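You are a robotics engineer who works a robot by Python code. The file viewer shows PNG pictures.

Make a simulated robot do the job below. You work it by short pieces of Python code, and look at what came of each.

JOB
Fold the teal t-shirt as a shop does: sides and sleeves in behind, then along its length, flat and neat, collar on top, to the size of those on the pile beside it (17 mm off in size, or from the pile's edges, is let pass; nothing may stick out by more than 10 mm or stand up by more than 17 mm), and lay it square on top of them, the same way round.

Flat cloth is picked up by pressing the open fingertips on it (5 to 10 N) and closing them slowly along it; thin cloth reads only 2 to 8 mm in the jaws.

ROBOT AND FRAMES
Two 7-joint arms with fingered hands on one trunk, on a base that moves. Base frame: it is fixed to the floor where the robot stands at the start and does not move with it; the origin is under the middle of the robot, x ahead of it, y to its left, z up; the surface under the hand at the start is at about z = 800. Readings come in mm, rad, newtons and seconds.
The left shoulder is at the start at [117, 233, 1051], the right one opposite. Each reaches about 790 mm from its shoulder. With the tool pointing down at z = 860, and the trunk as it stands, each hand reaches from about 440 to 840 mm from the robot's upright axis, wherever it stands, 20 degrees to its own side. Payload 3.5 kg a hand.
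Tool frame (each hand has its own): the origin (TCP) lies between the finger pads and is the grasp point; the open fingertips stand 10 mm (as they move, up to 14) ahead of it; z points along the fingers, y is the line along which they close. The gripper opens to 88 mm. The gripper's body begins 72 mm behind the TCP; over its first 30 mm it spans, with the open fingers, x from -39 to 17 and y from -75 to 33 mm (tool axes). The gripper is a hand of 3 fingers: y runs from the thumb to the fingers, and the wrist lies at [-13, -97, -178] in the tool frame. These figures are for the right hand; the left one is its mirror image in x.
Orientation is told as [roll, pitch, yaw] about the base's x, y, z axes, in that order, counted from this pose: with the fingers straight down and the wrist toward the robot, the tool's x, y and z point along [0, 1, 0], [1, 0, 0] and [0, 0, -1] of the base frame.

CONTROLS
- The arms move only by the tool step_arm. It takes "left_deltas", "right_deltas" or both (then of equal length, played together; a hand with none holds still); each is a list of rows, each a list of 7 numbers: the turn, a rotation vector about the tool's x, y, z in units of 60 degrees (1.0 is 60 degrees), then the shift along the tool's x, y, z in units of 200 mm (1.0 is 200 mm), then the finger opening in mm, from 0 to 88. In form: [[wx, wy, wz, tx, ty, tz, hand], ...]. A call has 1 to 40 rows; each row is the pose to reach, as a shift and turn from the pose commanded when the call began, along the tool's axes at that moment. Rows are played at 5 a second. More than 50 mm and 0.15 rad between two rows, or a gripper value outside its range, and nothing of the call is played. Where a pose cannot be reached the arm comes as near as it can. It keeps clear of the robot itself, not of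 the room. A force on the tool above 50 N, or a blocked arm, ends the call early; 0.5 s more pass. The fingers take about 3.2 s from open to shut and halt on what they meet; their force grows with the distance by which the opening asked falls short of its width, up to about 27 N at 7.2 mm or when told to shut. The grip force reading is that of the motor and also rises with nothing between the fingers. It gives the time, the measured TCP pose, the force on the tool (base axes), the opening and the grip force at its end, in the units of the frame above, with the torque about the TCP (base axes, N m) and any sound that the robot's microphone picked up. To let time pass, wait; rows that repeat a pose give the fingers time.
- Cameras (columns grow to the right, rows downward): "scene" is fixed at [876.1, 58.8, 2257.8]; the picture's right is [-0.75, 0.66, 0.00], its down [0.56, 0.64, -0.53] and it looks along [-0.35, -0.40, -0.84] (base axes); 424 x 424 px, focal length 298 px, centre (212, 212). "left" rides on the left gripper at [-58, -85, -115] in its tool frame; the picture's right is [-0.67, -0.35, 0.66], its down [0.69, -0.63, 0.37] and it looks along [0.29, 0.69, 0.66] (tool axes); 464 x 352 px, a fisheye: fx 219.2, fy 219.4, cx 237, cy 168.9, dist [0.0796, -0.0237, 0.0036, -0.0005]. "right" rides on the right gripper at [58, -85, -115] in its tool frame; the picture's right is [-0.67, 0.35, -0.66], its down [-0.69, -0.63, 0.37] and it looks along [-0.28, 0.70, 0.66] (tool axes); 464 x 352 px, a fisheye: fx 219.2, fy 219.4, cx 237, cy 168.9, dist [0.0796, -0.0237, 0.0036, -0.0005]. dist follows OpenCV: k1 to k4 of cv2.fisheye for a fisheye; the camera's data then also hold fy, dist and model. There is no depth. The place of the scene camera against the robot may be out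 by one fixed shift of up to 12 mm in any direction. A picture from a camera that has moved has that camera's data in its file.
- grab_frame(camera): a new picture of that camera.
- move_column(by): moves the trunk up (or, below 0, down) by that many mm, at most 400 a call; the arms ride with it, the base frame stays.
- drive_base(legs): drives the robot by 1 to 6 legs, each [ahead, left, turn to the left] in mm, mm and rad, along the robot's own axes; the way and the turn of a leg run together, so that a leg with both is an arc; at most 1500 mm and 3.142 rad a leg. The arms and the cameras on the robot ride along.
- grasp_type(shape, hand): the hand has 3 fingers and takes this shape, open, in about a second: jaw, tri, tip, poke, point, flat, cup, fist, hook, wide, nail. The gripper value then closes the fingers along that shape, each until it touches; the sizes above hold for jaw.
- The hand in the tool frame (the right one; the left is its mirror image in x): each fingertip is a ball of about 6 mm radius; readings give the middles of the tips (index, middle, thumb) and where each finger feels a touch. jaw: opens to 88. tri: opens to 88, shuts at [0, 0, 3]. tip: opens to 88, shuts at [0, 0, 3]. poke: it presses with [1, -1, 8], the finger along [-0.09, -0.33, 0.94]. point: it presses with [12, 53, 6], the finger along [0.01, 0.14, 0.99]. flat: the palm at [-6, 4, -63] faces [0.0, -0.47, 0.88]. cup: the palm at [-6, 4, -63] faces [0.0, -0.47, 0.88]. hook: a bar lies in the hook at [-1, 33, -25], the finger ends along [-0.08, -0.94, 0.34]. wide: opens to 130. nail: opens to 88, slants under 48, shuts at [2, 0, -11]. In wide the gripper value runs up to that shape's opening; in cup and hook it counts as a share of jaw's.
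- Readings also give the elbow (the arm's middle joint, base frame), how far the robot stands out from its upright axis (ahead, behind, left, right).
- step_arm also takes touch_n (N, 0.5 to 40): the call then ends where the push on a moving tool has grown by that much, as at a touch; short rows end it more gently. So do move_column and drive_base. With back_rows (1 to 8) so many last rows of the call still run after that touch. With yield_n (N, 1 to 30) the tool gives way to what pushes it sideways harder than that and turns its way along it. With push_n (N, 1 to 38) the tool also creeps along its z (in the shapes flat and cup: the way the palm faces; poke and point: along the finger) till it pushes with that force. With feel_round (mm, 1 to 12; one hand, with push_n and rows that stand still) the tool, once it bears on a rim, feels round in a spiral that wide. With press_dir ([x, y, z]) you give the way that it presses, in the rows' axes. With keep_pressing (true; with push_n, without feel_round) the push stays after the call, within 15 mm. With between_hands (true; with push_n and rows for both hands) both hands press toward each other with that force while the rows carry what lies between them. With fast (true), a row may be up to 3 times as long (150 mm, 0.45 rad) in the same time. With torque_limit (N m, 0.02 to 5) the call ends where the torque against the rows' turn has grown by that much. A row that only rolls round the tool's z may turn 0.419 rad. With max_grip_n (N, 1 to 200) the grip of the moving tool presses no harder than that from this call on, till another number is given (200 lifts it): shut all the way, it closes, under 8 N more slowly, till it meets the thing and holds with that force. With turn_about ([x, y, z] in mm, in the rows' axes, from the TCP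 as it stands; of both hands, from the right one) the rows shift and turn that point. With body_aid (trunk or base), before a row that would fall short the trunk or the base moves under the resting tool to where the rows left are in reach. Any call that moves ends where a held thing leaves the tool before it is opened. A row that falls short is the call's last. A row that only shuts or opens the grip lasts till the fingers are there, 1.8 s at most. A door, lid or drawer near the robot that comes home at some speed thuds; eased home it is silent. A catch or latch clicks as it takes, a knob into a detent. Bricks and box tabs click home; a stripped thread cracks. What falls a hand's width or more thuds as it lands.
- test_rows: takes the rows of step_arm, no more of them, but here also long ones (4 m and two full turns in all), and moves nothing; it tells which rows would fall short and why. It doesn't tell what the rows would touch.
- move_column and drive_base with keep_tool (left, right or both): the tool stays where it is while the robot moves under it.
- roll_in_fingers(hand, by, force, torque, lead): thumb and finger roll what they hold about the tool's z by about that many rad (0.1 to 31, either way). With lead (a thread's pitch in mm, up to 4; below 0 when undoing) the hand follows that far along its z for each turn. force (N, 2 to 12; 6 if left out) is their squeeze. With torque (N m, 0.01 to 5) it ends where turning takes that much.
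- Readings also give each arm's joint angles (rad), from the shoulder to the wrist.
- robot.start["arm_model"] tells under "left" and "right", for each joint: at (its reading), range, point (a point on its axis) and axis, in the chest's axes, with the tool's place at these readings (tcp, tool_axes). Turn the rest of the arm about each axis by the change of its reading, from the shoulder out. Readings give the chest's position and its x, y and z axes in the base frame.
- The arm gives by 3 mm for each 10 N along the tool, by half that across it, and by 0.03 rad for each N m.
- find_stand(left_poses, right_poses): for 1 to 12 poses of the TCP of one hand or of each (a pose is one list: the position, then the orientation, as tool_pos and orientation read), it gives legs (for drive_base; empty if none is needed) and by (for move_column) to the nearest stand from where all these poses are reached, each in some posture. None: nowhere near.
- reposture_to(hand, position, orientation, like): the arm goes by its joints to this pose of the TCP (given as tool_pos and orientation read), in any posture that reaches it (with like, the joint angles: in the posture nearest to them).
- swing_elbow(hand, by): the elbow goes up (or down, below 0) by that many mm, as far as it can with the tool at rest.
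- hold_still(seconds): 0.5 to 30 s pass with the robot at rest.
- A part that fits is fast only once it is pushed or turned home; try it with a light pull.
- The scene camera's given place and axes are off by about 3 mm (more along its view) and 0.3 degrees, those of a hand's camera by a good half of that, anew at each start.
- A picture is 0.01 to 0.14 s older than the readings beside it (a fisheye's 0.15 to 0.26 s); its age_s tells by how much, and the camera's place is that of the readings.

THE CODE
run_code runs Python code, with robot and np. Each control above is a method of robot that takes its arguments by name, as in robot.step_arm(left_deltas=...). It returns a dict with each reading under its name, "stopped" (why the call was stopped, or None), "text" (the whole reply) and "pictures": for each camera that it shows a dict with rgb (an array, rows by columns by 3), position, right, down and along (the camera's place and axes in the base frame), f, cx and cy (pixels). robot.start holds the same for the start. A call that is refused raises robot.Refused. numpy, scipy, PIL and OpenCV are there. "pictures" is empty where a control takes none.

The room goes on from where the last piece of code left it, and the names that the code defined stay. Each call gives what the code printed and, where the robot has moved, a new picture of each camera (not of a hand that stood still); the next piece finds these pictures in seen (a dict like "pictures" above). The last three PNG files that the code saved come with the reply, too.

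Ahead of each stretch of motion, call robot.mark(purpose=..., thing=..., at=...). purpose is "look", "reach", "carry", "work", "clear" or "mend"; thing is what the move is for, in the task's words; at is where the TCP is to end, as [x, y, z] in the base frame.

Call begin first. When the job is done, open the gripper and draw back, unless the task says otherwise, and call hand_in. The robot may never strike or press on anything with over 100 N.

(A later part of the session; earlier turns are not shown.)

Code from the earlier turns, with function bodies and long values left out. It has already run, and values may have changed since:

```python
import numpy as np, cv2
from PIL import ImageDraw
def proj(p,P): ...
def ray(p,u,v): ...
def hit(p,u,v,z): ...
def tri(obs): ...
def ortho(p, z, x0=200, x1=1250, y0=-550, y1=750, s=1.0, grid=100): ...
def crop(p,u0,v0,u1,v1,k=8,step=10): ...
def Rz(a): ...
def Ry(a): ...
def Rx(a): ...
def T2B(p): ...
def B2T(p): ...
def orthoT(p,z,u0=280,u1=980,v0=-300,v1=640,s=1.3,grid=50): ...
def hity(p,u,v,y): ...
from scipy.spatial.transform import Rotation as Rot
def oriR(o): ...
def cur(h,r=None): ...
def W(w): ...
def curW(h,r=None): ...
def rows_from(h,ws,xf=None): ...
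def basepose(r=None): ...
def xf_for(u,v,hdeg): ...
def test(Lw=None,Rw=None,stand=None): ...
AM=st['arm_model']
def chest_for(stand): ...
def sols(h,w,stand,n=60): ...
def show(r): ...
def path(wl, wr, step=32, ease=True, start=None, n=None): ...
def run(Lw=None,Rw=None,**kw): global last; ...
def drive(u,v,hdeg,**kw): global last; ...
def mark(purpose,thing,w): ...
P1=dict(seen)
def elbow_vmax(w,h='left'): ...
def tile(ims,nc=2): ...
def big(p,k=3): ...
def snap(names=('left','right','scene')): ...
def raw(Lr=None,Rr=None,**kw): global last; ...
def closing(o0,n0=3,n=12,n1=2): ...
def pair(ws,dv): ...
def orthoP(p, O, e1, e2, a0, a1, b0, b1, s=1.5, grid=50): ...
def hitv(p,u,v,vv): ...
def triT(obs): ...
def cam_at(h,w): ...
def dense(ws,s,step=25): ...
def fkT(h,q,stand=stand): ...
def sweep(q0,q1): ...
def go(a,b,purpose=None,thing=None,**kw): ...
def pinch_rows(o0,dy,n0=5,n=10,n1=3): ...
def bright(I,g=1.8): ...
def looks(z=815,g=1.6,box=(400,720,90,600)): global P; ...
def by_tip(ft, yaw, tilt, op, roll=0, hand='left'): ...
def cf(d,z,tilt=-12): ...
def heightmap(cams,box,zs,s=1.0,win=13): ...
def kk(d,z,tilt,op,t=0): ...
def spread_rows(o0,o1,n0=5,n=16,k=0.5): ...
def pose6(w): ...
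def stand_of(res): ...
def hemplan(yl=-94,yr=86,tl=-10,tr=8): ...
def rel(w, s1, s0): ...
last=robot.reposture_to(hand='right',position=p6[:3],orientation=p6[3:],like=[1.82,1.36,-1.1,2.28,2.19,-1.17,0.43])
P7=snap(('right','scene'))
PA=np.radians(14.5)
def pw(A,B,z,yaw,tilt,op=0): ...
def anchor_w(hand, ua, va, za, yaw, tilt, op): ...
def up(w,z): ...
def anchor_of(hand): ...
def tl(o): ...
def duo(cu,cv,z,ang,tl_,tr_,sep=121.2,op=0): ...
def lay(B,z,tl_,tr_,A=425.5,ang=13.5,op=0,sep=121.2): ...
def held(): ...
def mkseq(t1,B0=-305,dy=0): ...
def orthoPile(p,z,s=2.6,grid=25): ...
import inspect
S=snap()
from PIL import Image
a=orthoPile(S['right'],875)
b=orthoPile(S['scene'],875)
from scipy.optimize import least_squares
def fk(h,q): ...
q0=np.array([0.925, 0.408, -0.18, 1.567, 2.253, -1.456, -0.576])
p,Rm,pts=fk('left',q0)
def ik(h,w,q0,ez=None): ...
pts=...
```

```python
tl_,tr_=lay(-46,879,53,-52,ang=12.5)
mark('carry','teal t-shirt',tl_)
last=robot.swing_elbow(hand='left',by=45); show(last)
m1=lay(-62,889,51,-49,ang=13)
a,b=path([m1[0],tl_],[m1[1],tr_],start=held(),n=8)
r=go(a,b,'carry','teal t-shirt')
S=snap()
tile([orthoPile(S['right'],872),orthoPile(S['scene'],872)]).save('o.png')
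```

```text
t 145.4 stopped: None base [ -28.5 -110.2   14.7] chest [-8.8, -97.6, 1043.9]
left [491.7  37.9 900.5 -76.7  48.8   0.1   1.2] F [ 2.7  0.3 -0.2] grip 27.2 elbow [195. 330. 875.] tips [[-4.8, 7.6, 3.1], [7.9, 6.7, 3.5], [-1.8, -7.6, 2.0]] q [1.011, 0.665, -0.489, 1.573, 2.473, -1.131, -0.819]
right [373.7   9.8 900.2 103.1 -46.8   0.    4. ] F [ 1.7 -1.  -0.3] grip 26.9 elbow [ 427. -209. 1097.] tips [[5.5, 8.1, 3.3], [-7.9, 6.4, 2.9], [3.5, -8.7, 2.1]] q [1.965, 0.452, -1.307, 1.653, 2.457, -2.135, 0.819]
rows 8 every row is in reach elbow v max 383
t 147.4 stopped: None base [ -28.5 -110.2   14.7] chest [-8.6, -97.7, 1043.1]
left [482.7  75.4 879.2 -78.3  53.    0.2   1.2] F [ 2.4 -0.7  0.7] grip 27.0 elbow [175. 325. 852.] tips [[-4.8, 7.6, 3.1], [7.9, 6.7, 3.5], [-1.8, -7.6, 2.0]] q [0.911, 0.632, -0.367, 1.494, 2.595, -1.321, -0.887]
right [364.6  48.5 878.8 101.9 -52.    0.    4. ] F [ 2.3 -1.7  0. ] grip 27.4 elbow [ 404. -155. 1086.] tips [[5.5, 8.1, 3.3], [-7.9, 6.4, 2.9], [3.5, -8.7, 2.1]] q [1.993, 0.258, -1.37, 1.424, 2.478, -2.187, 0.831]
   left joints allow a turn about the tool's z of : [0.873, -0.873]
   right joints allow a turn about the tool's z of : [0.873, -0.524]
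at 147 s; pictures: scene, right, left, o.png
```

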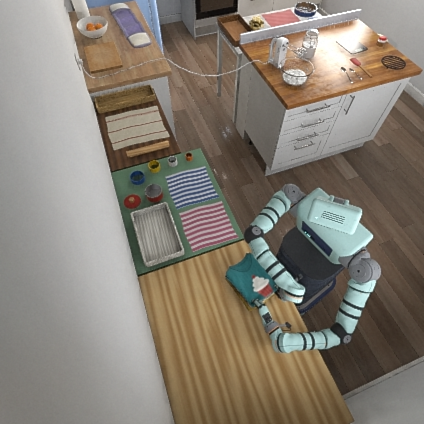

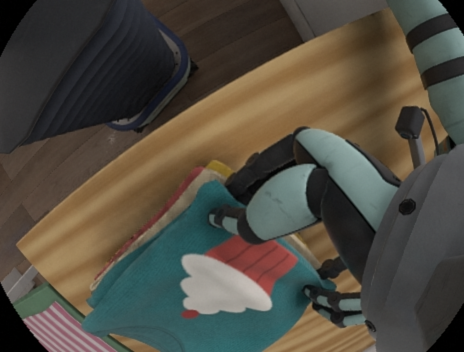

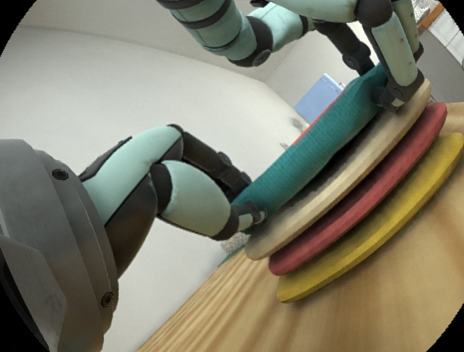

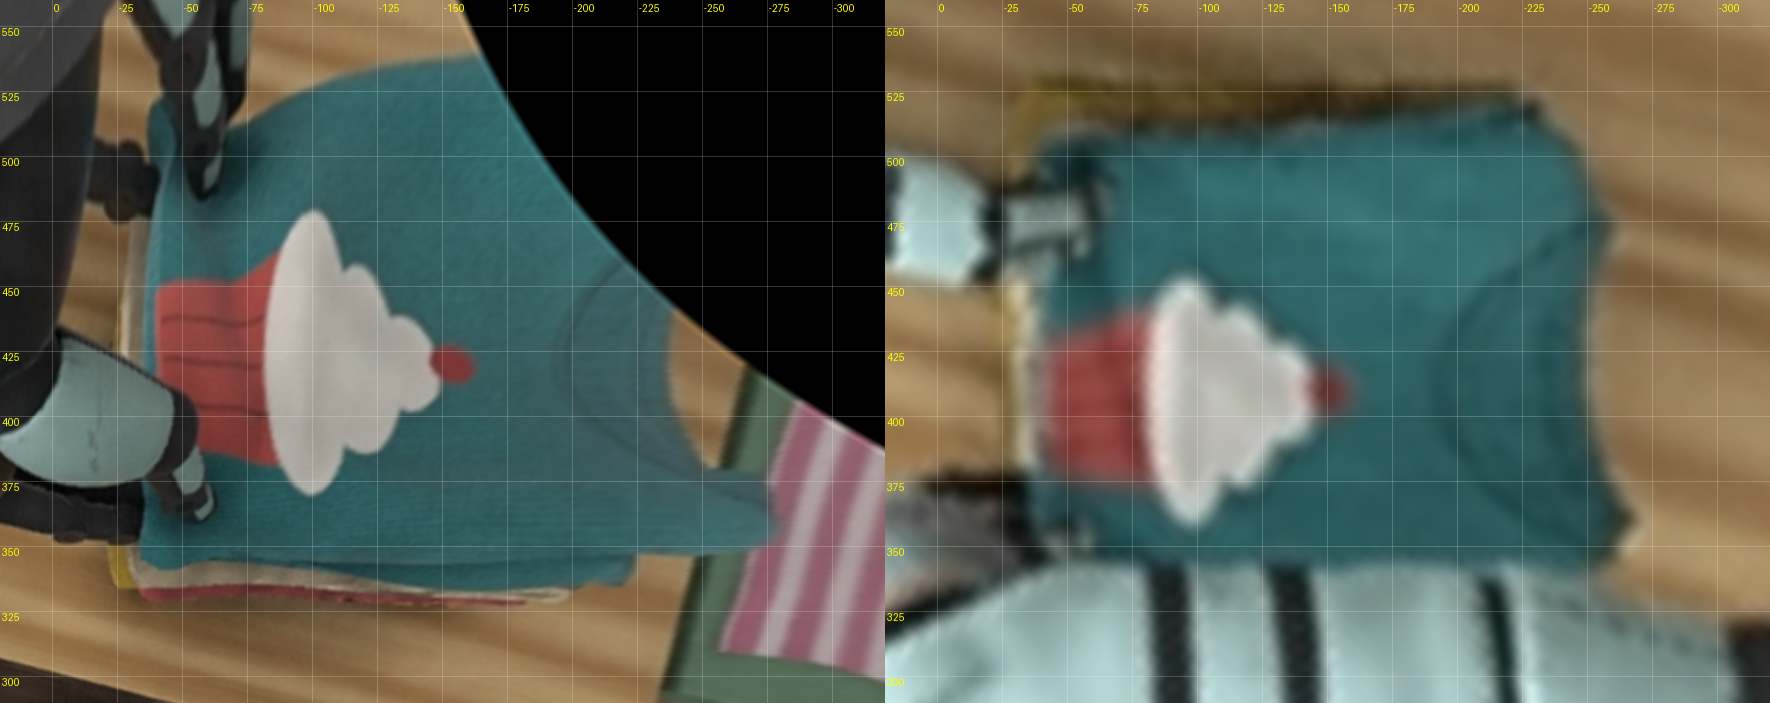

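```python
e1=lay(-43,878.5,53,-52,ang=12.3); e2=lay(-40,878,54,-53,ang=12.2)
o1=lay(-40,878,54,-53,ang=12.2,op=26)
a1=[e1[0],e2[0],e2[0],o1[0]]; b1=[e1[1],e2[1],e2[1],o1[1]]
w2=lay(-10,881,55,-54,ang=12.5,op=26); w3=lay(22,935,45,-42,op=30)
a2,b2=path([w2[0],w3[0]],[w2[1],w3[1]],start={'left':o1[0],'right':o1[1]},n=11)
print(test(np.vstack([a1,a2]),np.vstack([b1,b2])))
r=go(np.array(a1[:3]),np.array(b1[:3]),'carry','teal t-shirt')
if r and not r['stopped']:
    r=go(np.vstack([a1[3:],a2]),np.vstack([b1[3:],b2]),'clear','teal t-shirt')
S=snap()
tile([orthoPile(S['right'],875),orthoPile(S['scene'],875)]).save('o.png')
Image.fromarray(np.hstack([S['left']['rgb'],S['right']['rgb']])).resize((1856,704),Image.LANCZOS).save('hands.png')
```

```text
every row is in reach
rows 3 every row is in reach elbow v max 384
t 148.1 stopped: None base [ -28.5 -110.2   14.7] chest [-8.7, -97.3, 1043.3]
left [481.4  80.2 877.8 -78.7  54.1   0.    1.2] F [ 3.5 -2.   0.5] grip 26.8 elbow [173. 320. 846.] tips [[-4.8, 7.6, 3.1], [7.9, 6.7, 3.5], [-1.8, -7.6, 2.0]] q [0.895, 0.609, -0.332, 1.475, 2.609, -1.37, -0.88]
right [362.9  55.3 878.2 102.2 -53.2   0.4   4. ] F [ 2.1 -1.3  1.2] grip 26.8 elbow [ 399. -145. 1086.] tips [[5.5, 8.1, 3.3], [-7.9, 6.4, 2.9], [3.5, -8.7, 2.1]] q [2.007, 0.222, -1.382, 1.374, 2.499, -2.203, 0.826]
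   left joints allow a turn about the tool's z of : [0.698, -0.873]
   right joints allow a turn about the tool's z of : [0.698, -0.524]
rows 12 every row is in reach elbow v max 414
t 150.9 stopped: None base [ -28.5 -110.2   14.7] chest [-8.5, -97.0, 1043.1]
left [465.2 142.4 934.8 -76.6  44.9  -0.1  30. ] F [ 2.2  0.3 -2.9] grip 0.0 elbow [164. 367. 891.] tips [[-5.2, 21.0, 2.7], [9.3, 21.1, 2.7], [0.0, -21.8, 3.0]] q [0.949, 0.808, -0.248, 1.578, 2.613, -1.459, -0.627]
right [347.9 114.1 935.  102.5 -42.2  -0.4  30. ] F [ 1.1 -0.3  0.3] grip 0.1 elbow [ 380. -123. 1111.] tips [[4.6, 21.5, 2.7], [-8.4, 20.9, 3.9], [0.2, -21.4, 2.4]] q [2.096, 0.157, -1.237, 1.232, 2.473, -2.147, 0.744]
   left joints allow a turn about the tool's z of : [0.524, -1.396]
   right joints allow a turn about the tool's z of : [0.524, -0.524]
at 151 s; pictures: scene, right, left, o.png, hands.png
```

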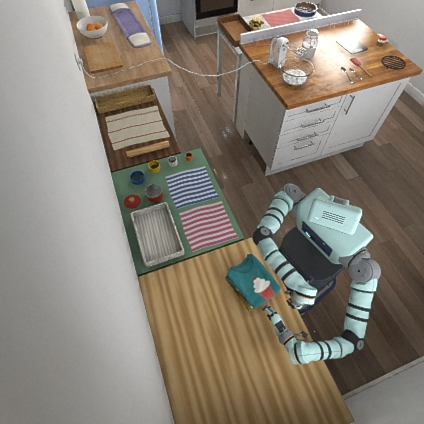

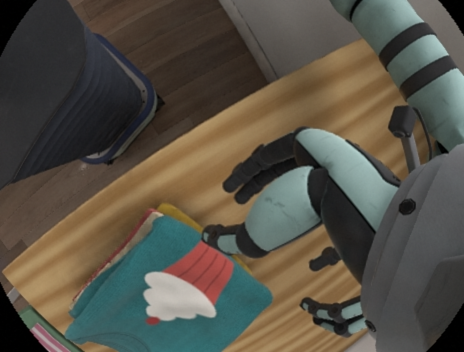

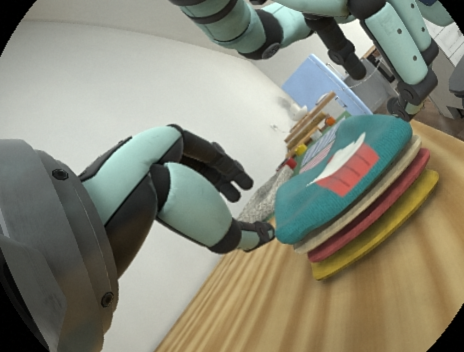

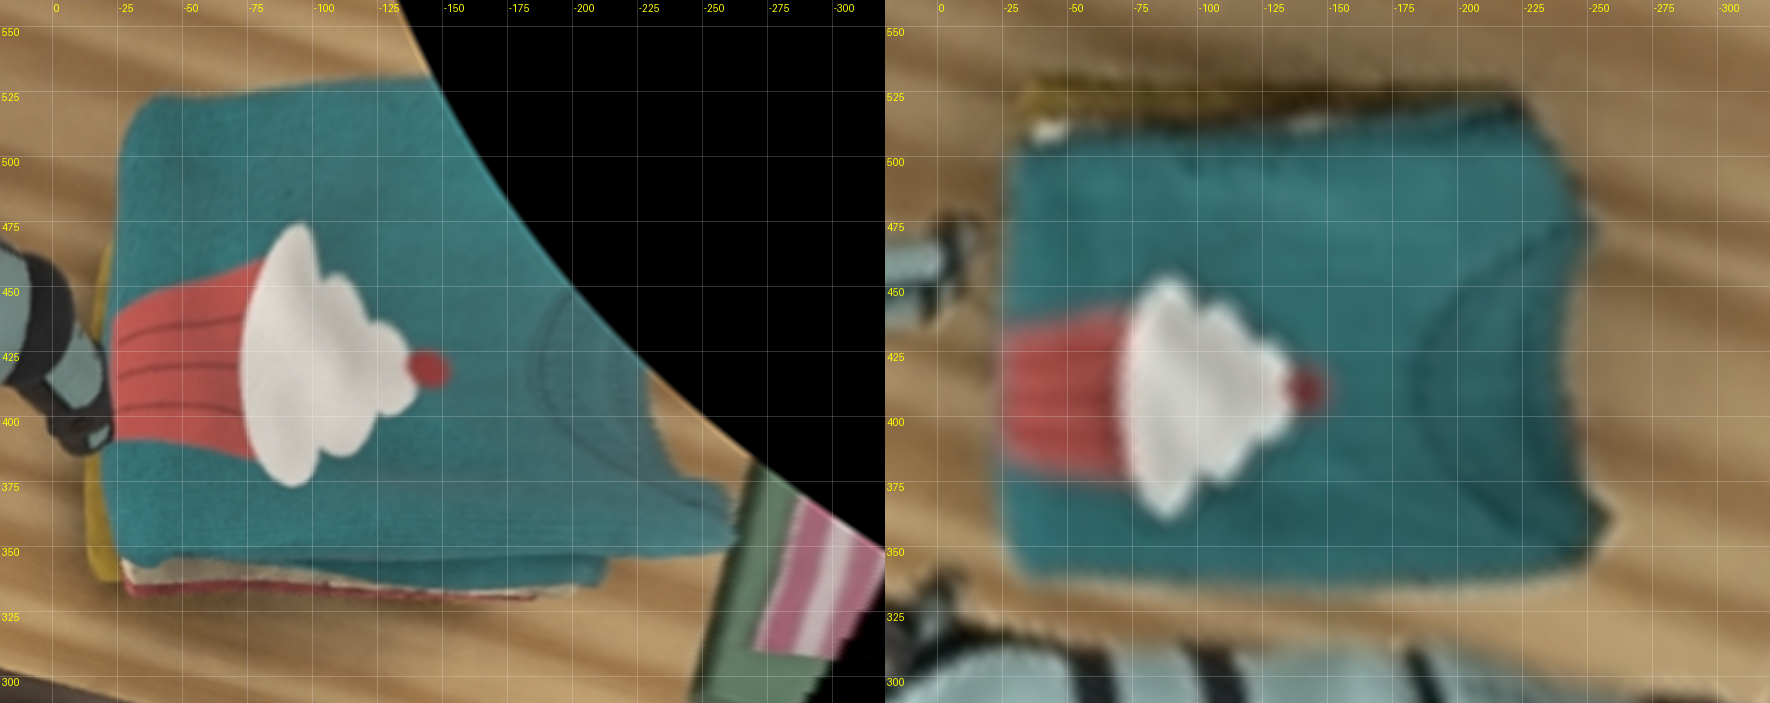

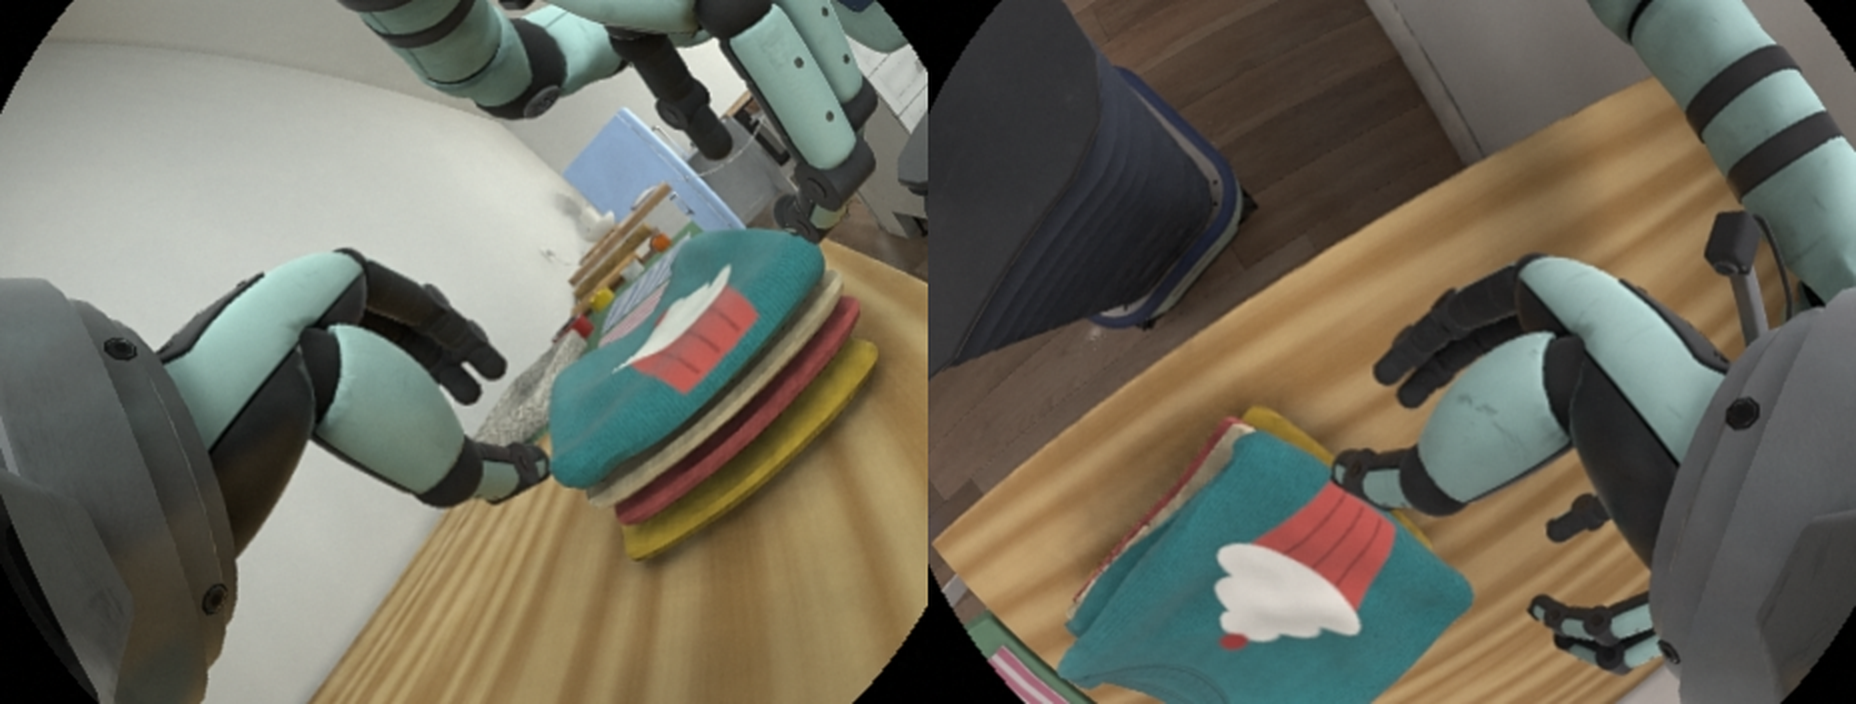

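```python
F1=S
def T2P(x): return np.array([x[0]*np.cos(PA)+x[1]*np.sin(PA),-x[0]*np.sin(PA)+x[1]*np.cos(PA),x[2]])
def P2T(x): 
    x=np.asarray(x,float); return np.stack([x[...,0]*np.cos(PA)-x[...,1]*np.sin(PA),x[...,0]*np.sin(PA)+x[...,1]*np.cos(PA),x[...,2]],-1)
for k in S: print(k,np.round(T2P(B2T(np.array(S[k]['position'])))))
def zoom(p,x0,y0,x1,y1,s,g=10,gain=1.0):
    I=Image.fromarray(np.clip(p['rgb'][y0:y1,x0:x1]*gain,0,255).astype(np.uint8)).resize(((x1-x0)*s,(y1-y0)*s),Image.BICUBIC);D=ImageDraw.Draw(I,'RGBA')
    for x in range(-(-x0//g)*g,x1,g):
        D.line([((x-x0+.5)*s,0),((x-x0+.5)*s,I.height)],fill=(255,255,255,35));D.text(((x-x0+.5)*s+2,2),str(x),fill=(255,255,0))
    for y in range(-(-y0//g)*g,y1,g):
        D.line([(0,(y-y0+.5)*s),(I.width,(y-y0+.5)*s)],fill=(255,255,255,35));D.text((2,(y-y0+.5)*s),str(y),fill=(255,255,0))
    return I
zoom(S['left'],260,95,450,290,6).save('zl.png')
zoom(S['right'],55,190,285,352,6,gain=1.4).save('zr.png')
zoom(S['scene'],218,246,288,316,14).save('zs.png')
```

```text
left [430. 165. 956.]
right [ 307.   41. 1077.]
scene [ 865.  152. 2258.]
at 151 s; pictures: zl.png, zr.png, zs.png
```

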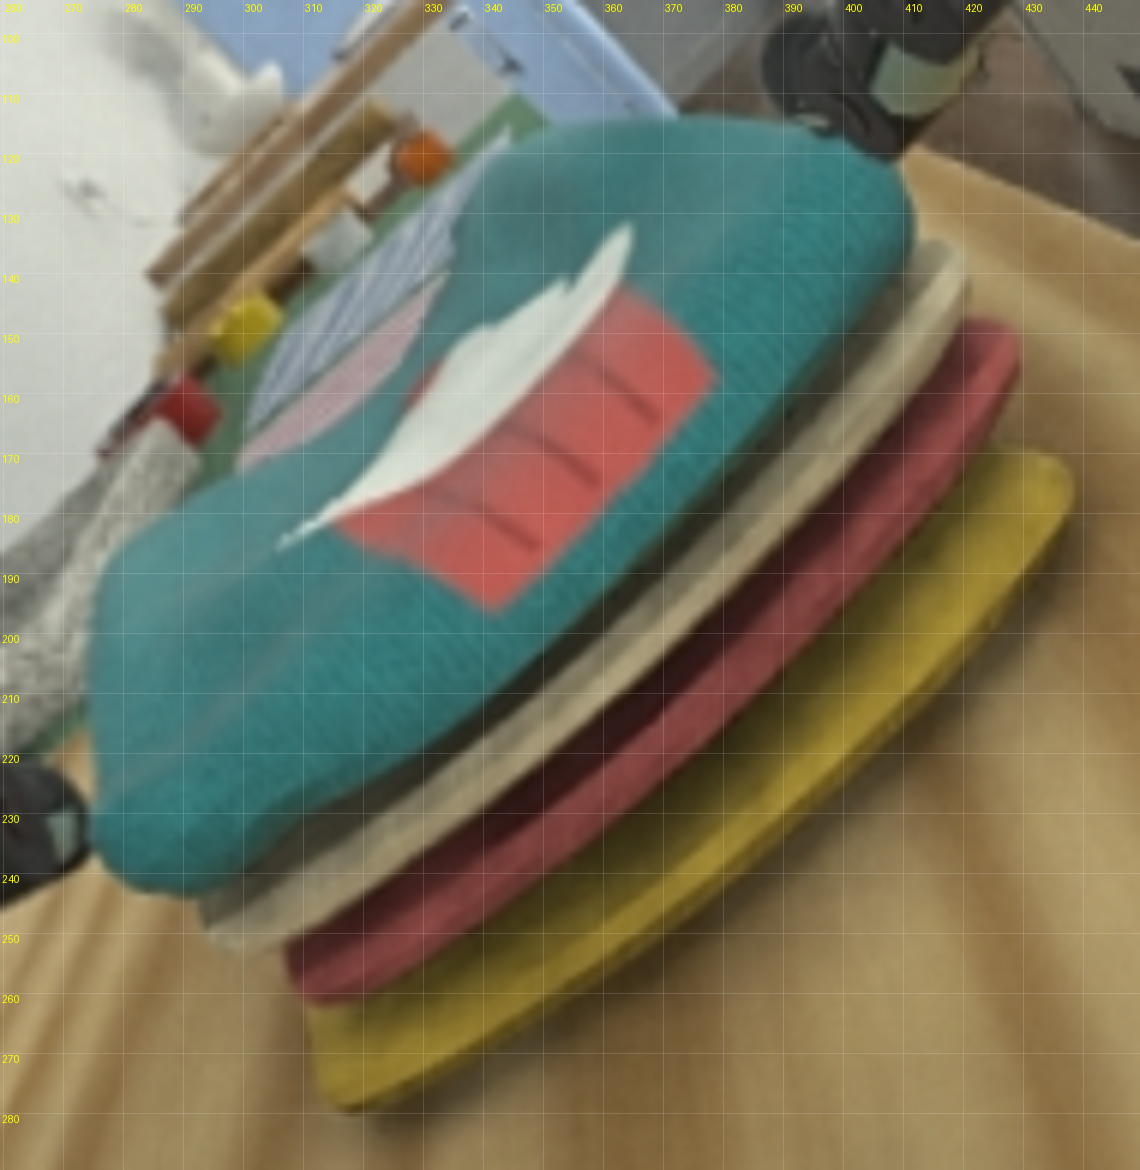

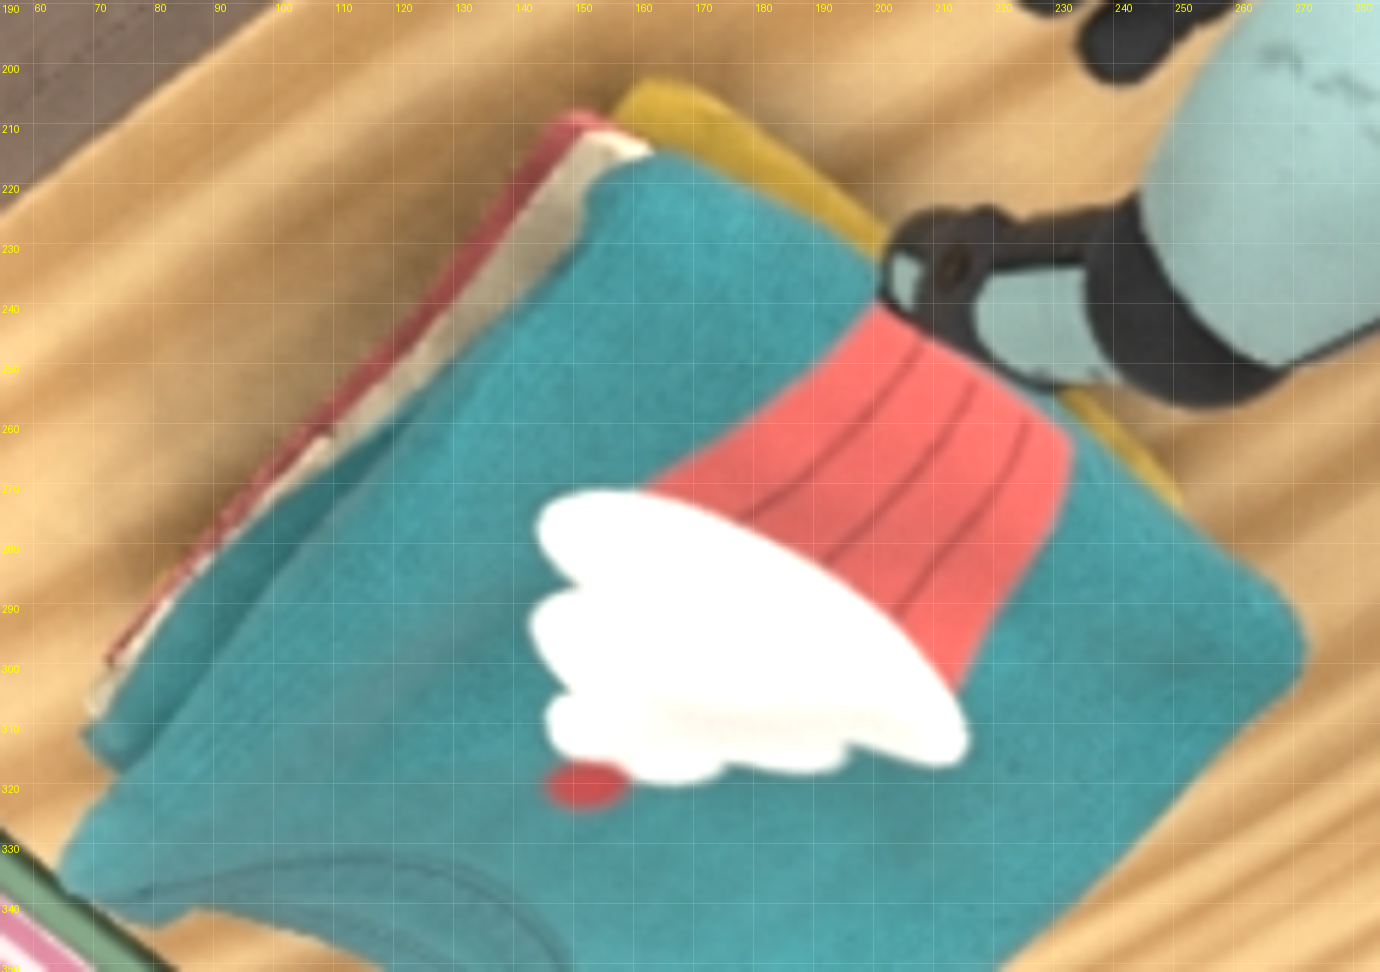

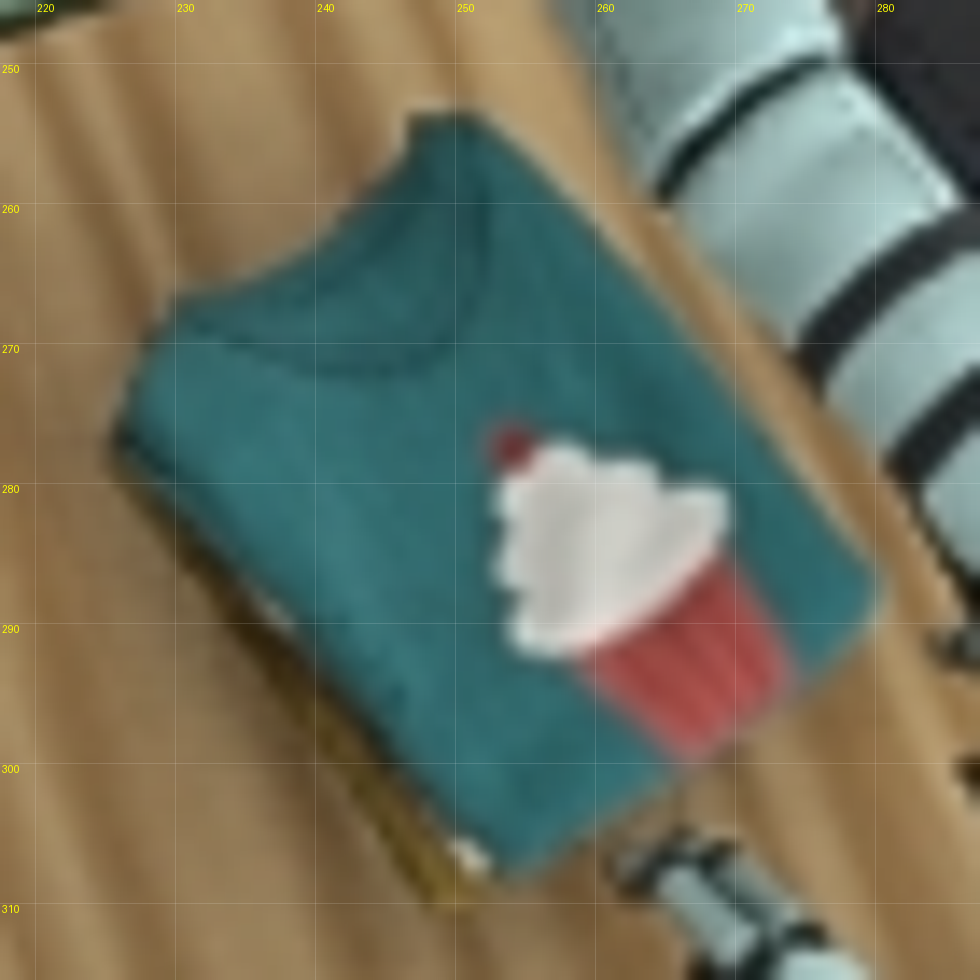

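```python
L_,R_,C_=S['left'],S['right'],S['scene']
def tp(name,obs):
    X,e=triT(obs); print(name,np.round(T2P(X),1),np.round(e,1))
tp('cherry',[(R_,152,320.3),(C_,254,277.4)])
tp('cup top near',[(R_,161,271.3),(C_,268.4,285.2),(L_,362.5,142)])
tp('cup top far',[(R_,213.5,304.5),(C_,258.5,292),(L_,314.5,180.5)])
tp('cream far tip',[(R_,214,316),(L_,305.5,186)])
tp('cream near tip',[(R_,144,276.5),(L_,364.5,131.5)])
tp('cup bottom near',[(R_,200.5,239.5),(L_,378.5,157.5)])
tp('cup bottom far',[(R_,233,262.5),(L_,341.5,196.5)])
tp('near neck pt',[(R_,65,337),(C_,247.3,253.8)])
tp('collar front',[(R_,131,333.5),(C_,249,270.6)])
# vertical section through the left camera: the packet's skyline at several B
def secB(p,B,s=4):
    return orthoP(p,P2T([0,B,0]),[-np.cos(PA),-np.sin(PA),0],[0,0,1],-545,-305,795,925,s,10)
tile([secB(L_,b) for b in (-32,-60,-120,-220)],2).save('sec.png')
```

```text
cherry [ 413.6 -140.4  881.6] [[-1.2  0.5]
 [-0.   0.3]]
cup top near [379.3 -72.3 885. ] [[ 0.2 -0.3]
 [ 0.5 -0.4]
 [-1.5  2.4]]
cup top far [444.5 -71.2 893.2] [[-2.   0.1]
 [ 0.2  0.3]
 [-1.3  0.4]]
cream far tip [456.6 -82.1 893.1] [[-0.8 -1.1]
 [-1.3  0. ]]
cream near tip [366.1 -83.7 890.6] [[-1.  -2.2]
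 [-2.   0.4]]
cup bottom near [387.  -21.  881.4] [[-0.4 -0.9]
 [-1.1  0.2]]
cup bottom far [433.6 -21.6 878.9] [[-0.5 -0.8]
 [-1.2  0.1]]
near neck pt [ 354.7 -260.9  872.8] [[ 2.8 -0.1]
 [ 0.3 -0.7]]
collar front [ 410.1 -182.4  877. ] [[-1.   0.3]
 [-0.   0.3]]
at 151 s; pictures: sec.png
```

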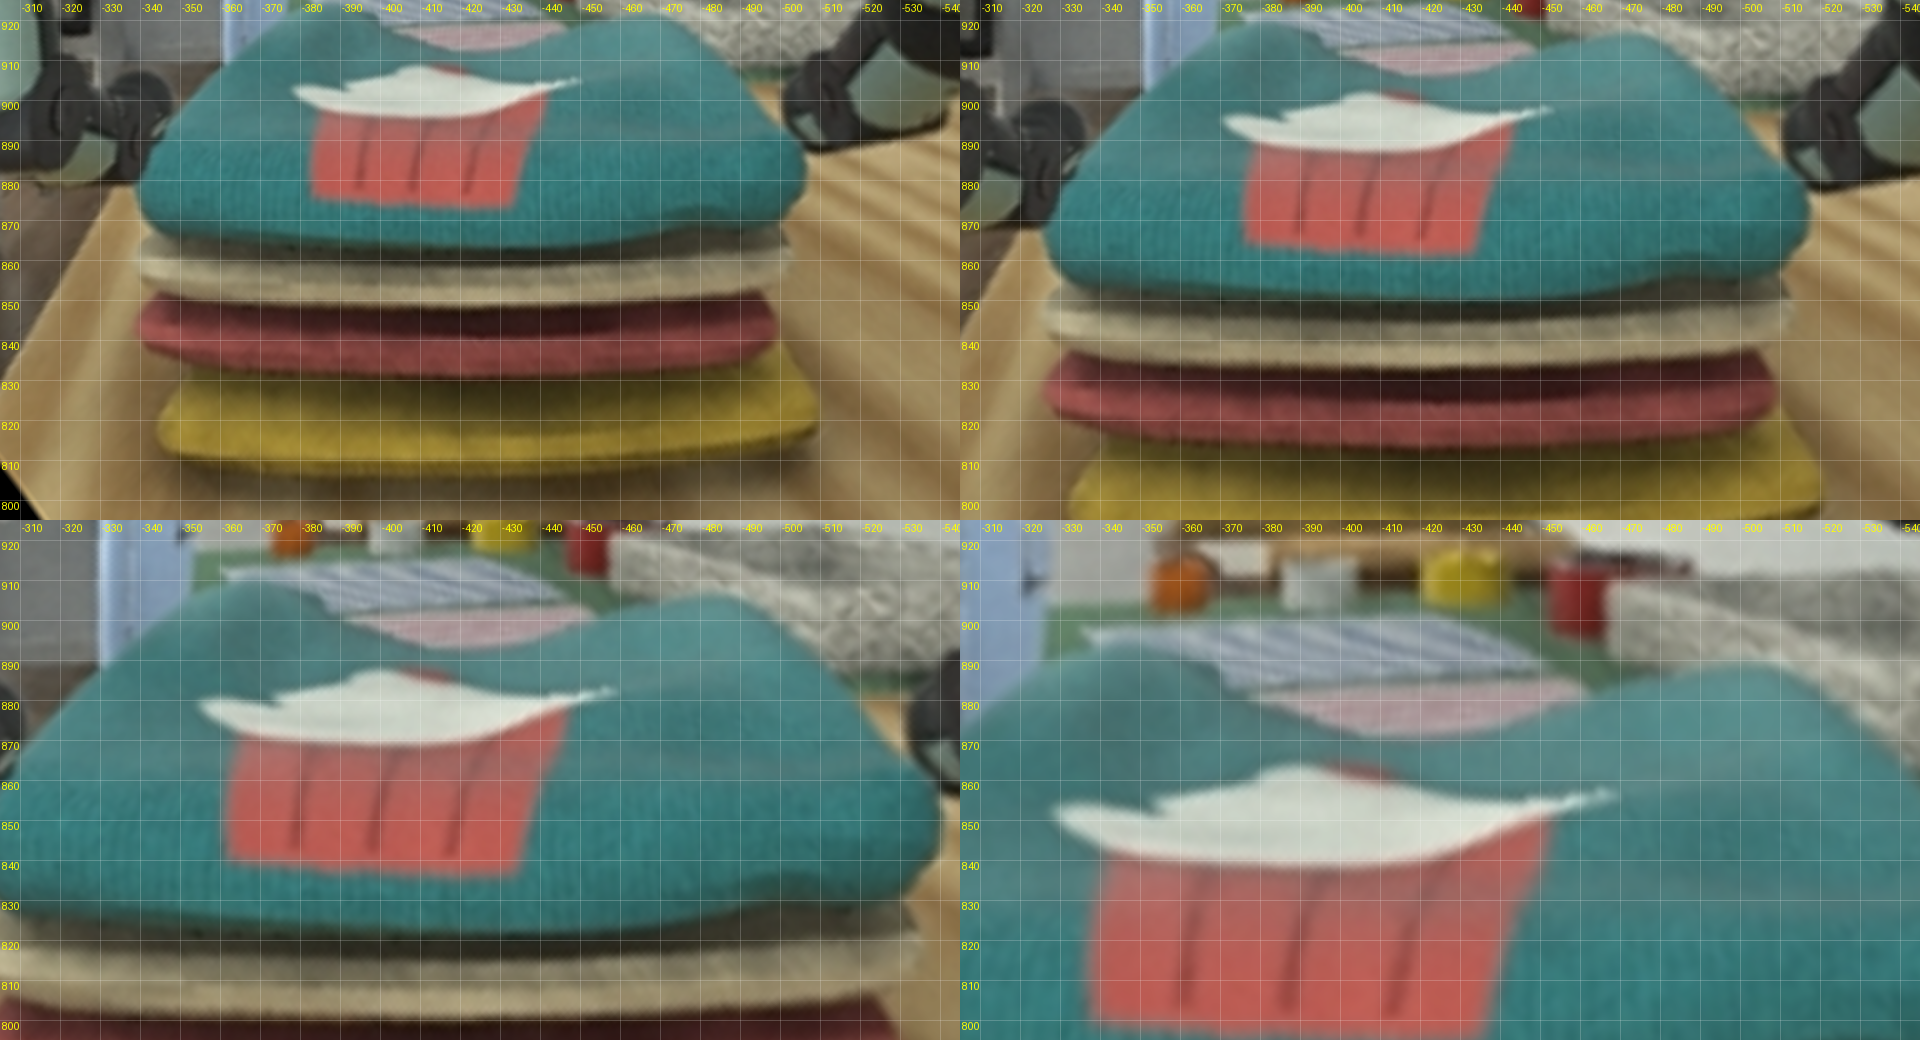

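```python
def avg(cam,n=8):
    ps=[]
    for i in range(n):
        g=robot.grab_frame(camera=cam); ps.append(g['pictures'][cam] if 'pictures' in g else g)
    p=dict(S[cam]); p['rgb']=np.mean([x['rgb'].astype(float) for x in ps],0).round().astype(np.uint8); return p
Ca=avg('scene')
tile([orthoPile(P1['scene'],853,grid=10),orthoPile(Ca,880,grid=10),orthoPile(P7['right'],853,grid=10),orthoPile(S['right'],880,grid=10)]).save('o.png')
print(np.round(T2P(B2T(np.array(P7['right']['position'])))))
```

```text
[ 358. -172. 1095.]
at 151 s; pictures: o.png
```

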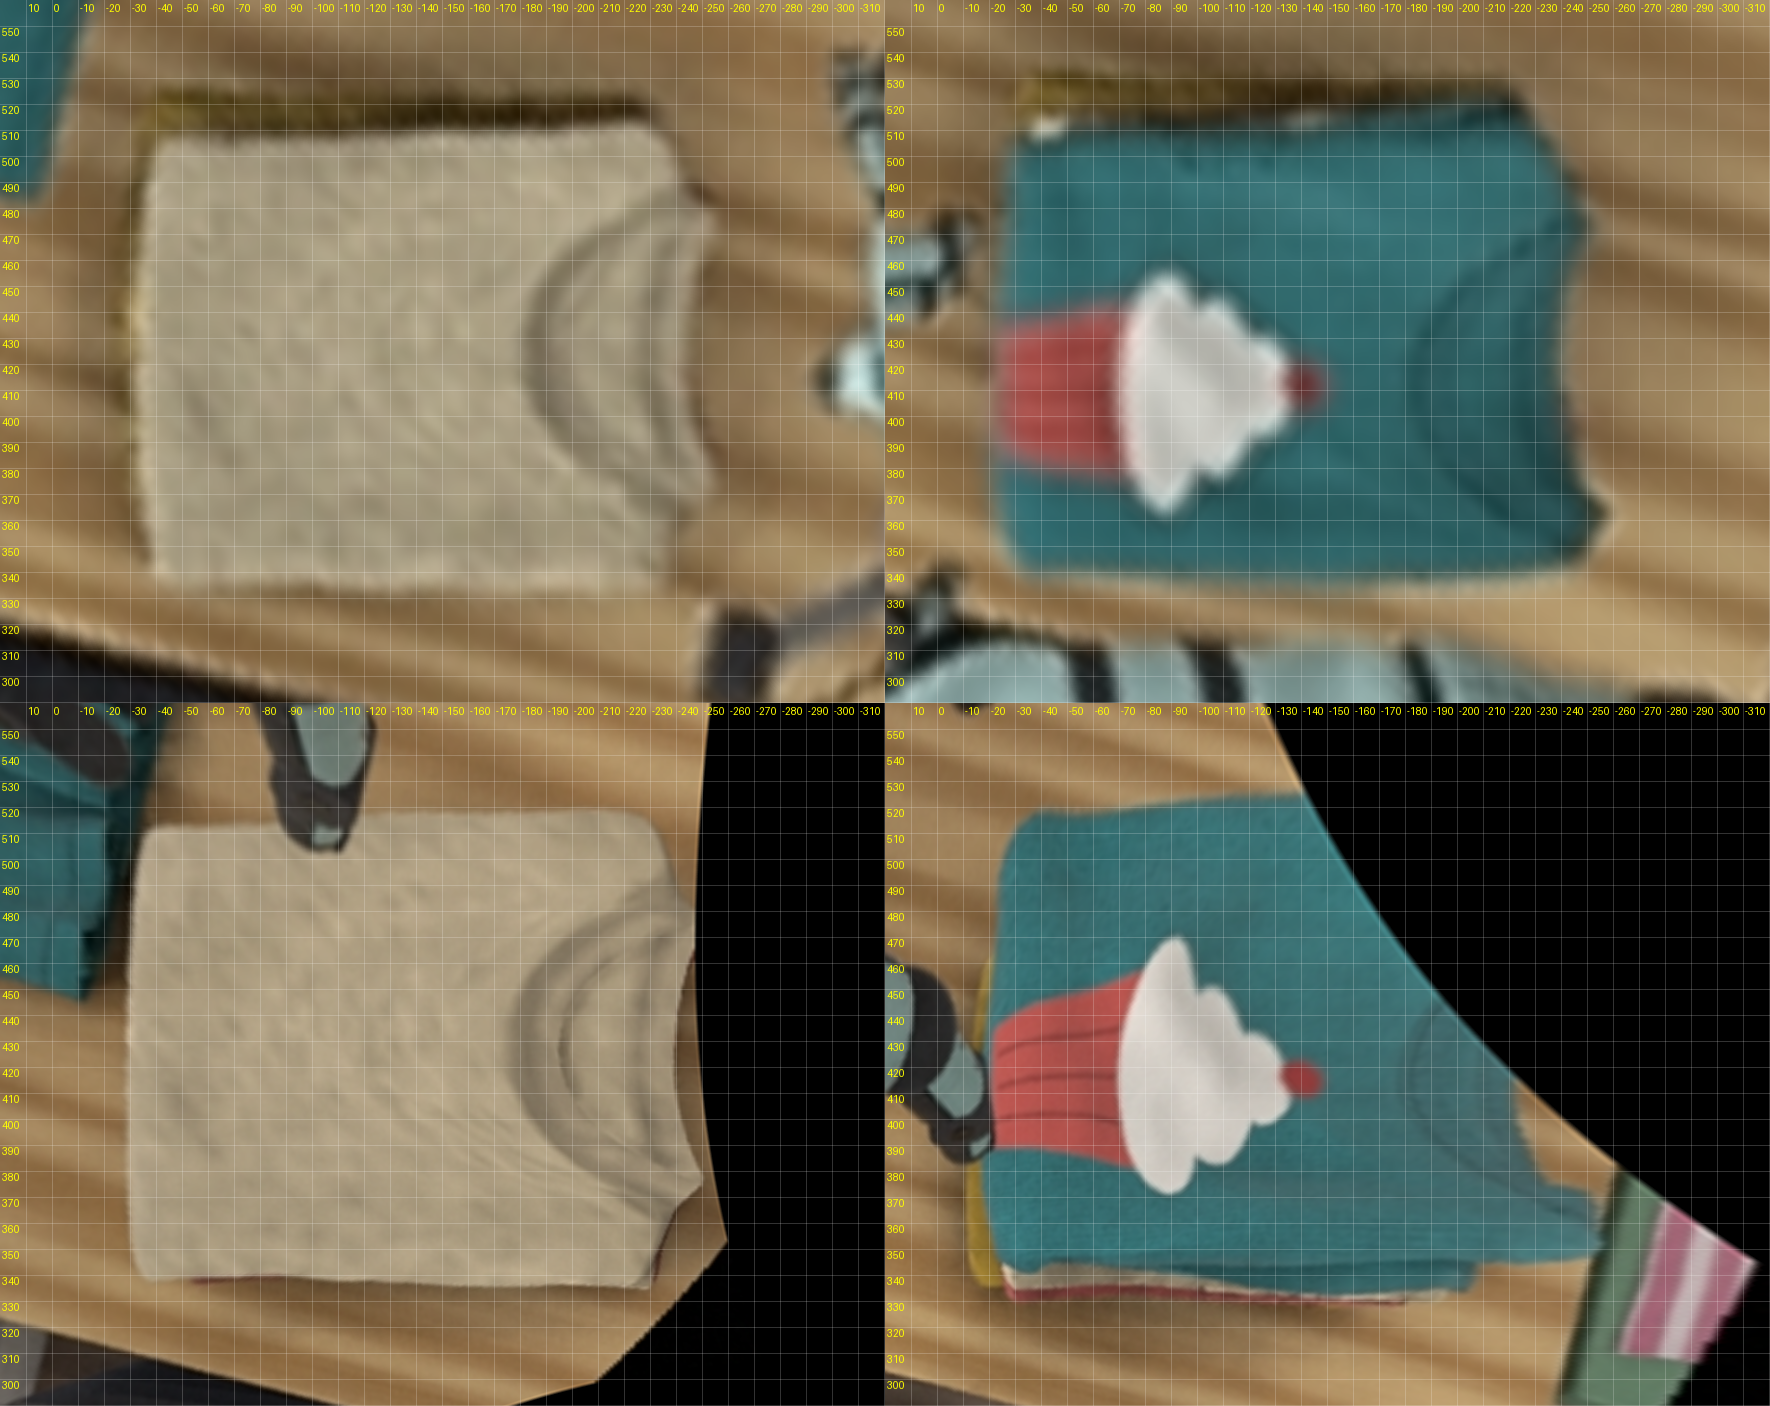

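```python
from matplotlib.path import Path as MP
```

```text
Traceback (most recent call last):
  File "code78", line 2, in <module>
    from matplotlib.path import Path as MP
ModuleNotFoundError: No module named 'matplotlib'
at 151 s; pictures: none, as the robot has not moved
```

```python
def camat(h,w):
    p0=S[h]; P0,R0_=cur(h,last); P,R_=W(w); Rr=R_@R0_.T
    p=dict(p0); p['position']=P+Rr@(np.array(p0['position'])-P0)
    for k in('right','down','along'): p[k]=Rr@np.array(p0[k])
    return p
poly=np.array([(200,240),(235,222),(222,185),(245,155),(300,127),(350,155),(392,185),(400,165),(464,135),(464,352),(365,352),(360,255),(320,240),(270,255),(230,255)],np.int32)
MK=np.zeros((352,464),np.uint8); cv2.circle(MK,(237,169),245,1,-1); cv2.fillPoly(MK,[poly],0)
pts=np.array([[a,b,880] for a in np.linspace(335,520,7) for b in np.linspace(-260,-20,9)])
def vis(h,w):
    p=camat(h,w); uv=proj(p,T2B(P2T(pts)))
    if h=='left': uv[:,0]=474-uv[:,0]
    ok=(uv[:,0]>0)&(uv[:,0]<463)&(uv[:,1]>0)&(uv[:,1]<351); v=np.zeros(len(pts),bool); v[ok]=MK[uv[ok,1].astype(int),uv[ok,0].astype(int)]>0
    return v,T2P(B2T(p['position']))
res=[]
for A in (330,370,410,450):
  for B in (-150,-200,-250,-300):
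    for z in (945,975):
      for yaw in (0,20,40,60,80):
        for tilt in (-40,-25,-10,0):
            v,c=vis('right',pw(A,B,z,yaw,tilt,30)); res.append((v.mean(),v[pts[:,1]<-195].mean(),A,B,z,yaw,tilt,*np.round(c)))
res=np.array(res); 
sel=res[(res[:,1]>0.95)&(res[:,8]<-215)]; sel=sel[np.argsort(-sel[:,0]+sel[:,9]/1000)]
np.set_printoptions(suppress=True,linewidth=150)
print(np.round(sel[:25],2))
```

```text
[[   1.     1.   330.  -300.   945.    20.     0.   231.  -274.  1061. ]
 [   1.     1.   370.  -300.   945.    20.     0.   271.  -274.  1061. ]
 [   1.     0.9  450.  -300.   945.    40.     0.   348.  -310.  1061. ]
 [   1.     1.   330.  -300.   975.    20.     0.   231.  -274.  1091. ]
 [   1.     1.   450.  -250.   975.    40.     0.   348.  -260.  1091. ]
 [   1.     1.   450.  -300.   975.    40.     0.   348.  -310.  1091. ]
 [   1.     1.   370.  -300.   975.    20.     0.   271.  -274.  1091. ]
 [   1.     1.   370.  -300.   975.    20.   -10.   291.  -267.  1104. ]
 [   1.     1.   450.  -300.   975.    40.   -10.   364.  -296.  1104. ]
 [   1.     1.   330.  -300.   975.    20.   -10.   251.  -267.  1104. ]
 [   1.     0.9  450.  -300.   975.    60.     0.   357.  -344.  1091. ]
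 [   1.     0.9  450.  -250.   975.    60.     0.   357.  -294.  1091. ]
 [   1.     0.9  450.  -200.   975.    60.     0.   357.  -244.  1091. ]
 [   1.     0.9  410.  -250.   975.    20.     0.   311.  -224.  1091. ]
 [   1.     0.9  410.  -300.   975.    40.     0.   308.  -310.  1091. ]
 [   1.     0.9  450.  -250.   975.    40.   -10.   364.  -246.  1104. ]
 [   1.     0.9  410.  -300.   975.    40.   -10.   324.  -296.  1104. ]
 [   1.     1.   410.  -300.   975.    20.   -10.   331.  -267.  1104. ]
 [   1.     1.   410.  -300.   975.    20.     0.   311.  -274.  1091. ]
 [   0.9    1.   410.  -300.   945.    20.     0.   311.  -274.  1061. ]
 [   0.9    0.9  450.  -300.   945.    40.   -10.   364.  -296.  1074. ]
 [   0.9    1.   330.  -300.   975.     0.     0.   246.  -242.  1091. ]
 [   0.9    1.   330.  -300.   945.     0.     0.   246.  -242.  1061. ]
 [   0.9    1.   330.  -300.   975.     0.   -10.   267.  -242.  1104. ]
 [   0.9    0.9  450.  -250.   975.    20.   -10.   371.  -217.  1104. ]]
at 151 s; pictures: none, as the robot has not moved
```

```python
wr=[pw(380,-70,975,70,-30,40),pw(405,-280,958,24,-6,50)]
a,b=path(None,wr,step=34)
r=go(None,b,'clear','teal t-shirt')
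S=snap()
tile([orthoPile(S['right'],880,grid=10),orthoPile(S['right'],862,grid=10)]).save('o.png')
big(S['right'],3).save('r.png')
print(np.round(T2P(B2T(np.array(S['right']['position'])))))
```

```text
rows 16 every row is in reach elbow v max 0
t 155.2 stopped: None base [ -28.5 -110.2   14.7] chest [-9.3, -98.6, 1043.8]
left [465.4 141.3 934.5 -76.6  44.9  -0.2  30. ] F [ 2.5  0.6 -1.9] grip 0.0 elbow [164. 366. 891.] tips [[-5.2, 21.0, 2.7], [9.3, 21.1, 2.7], [0.0, -21.8, 3.0]] q [0.948, 0.806, -0.248, 1.573, 2.615, -1.461, -0.632]
right [ 462.  -170.1  956.4   38.7   -5.8    0.1   48. ] F [-0.2 -1.   1.5] grip 0.1 elbow [ 360. -511. 1102.] tips [[5.3, 30.0, 3.3], [-9.1, 30.2, 2.7], [-0.2, -31.6, 1.7]] q [1.557, 1.478, -0.869, 2.313, 1.957, -1.581, 1.33]
   right joints allow a turn about the tool's z of : [1.92, -1.396]
[ 314. -257. 1080.]
at 155 s; pictures: scene, right, o.png, r.png
```

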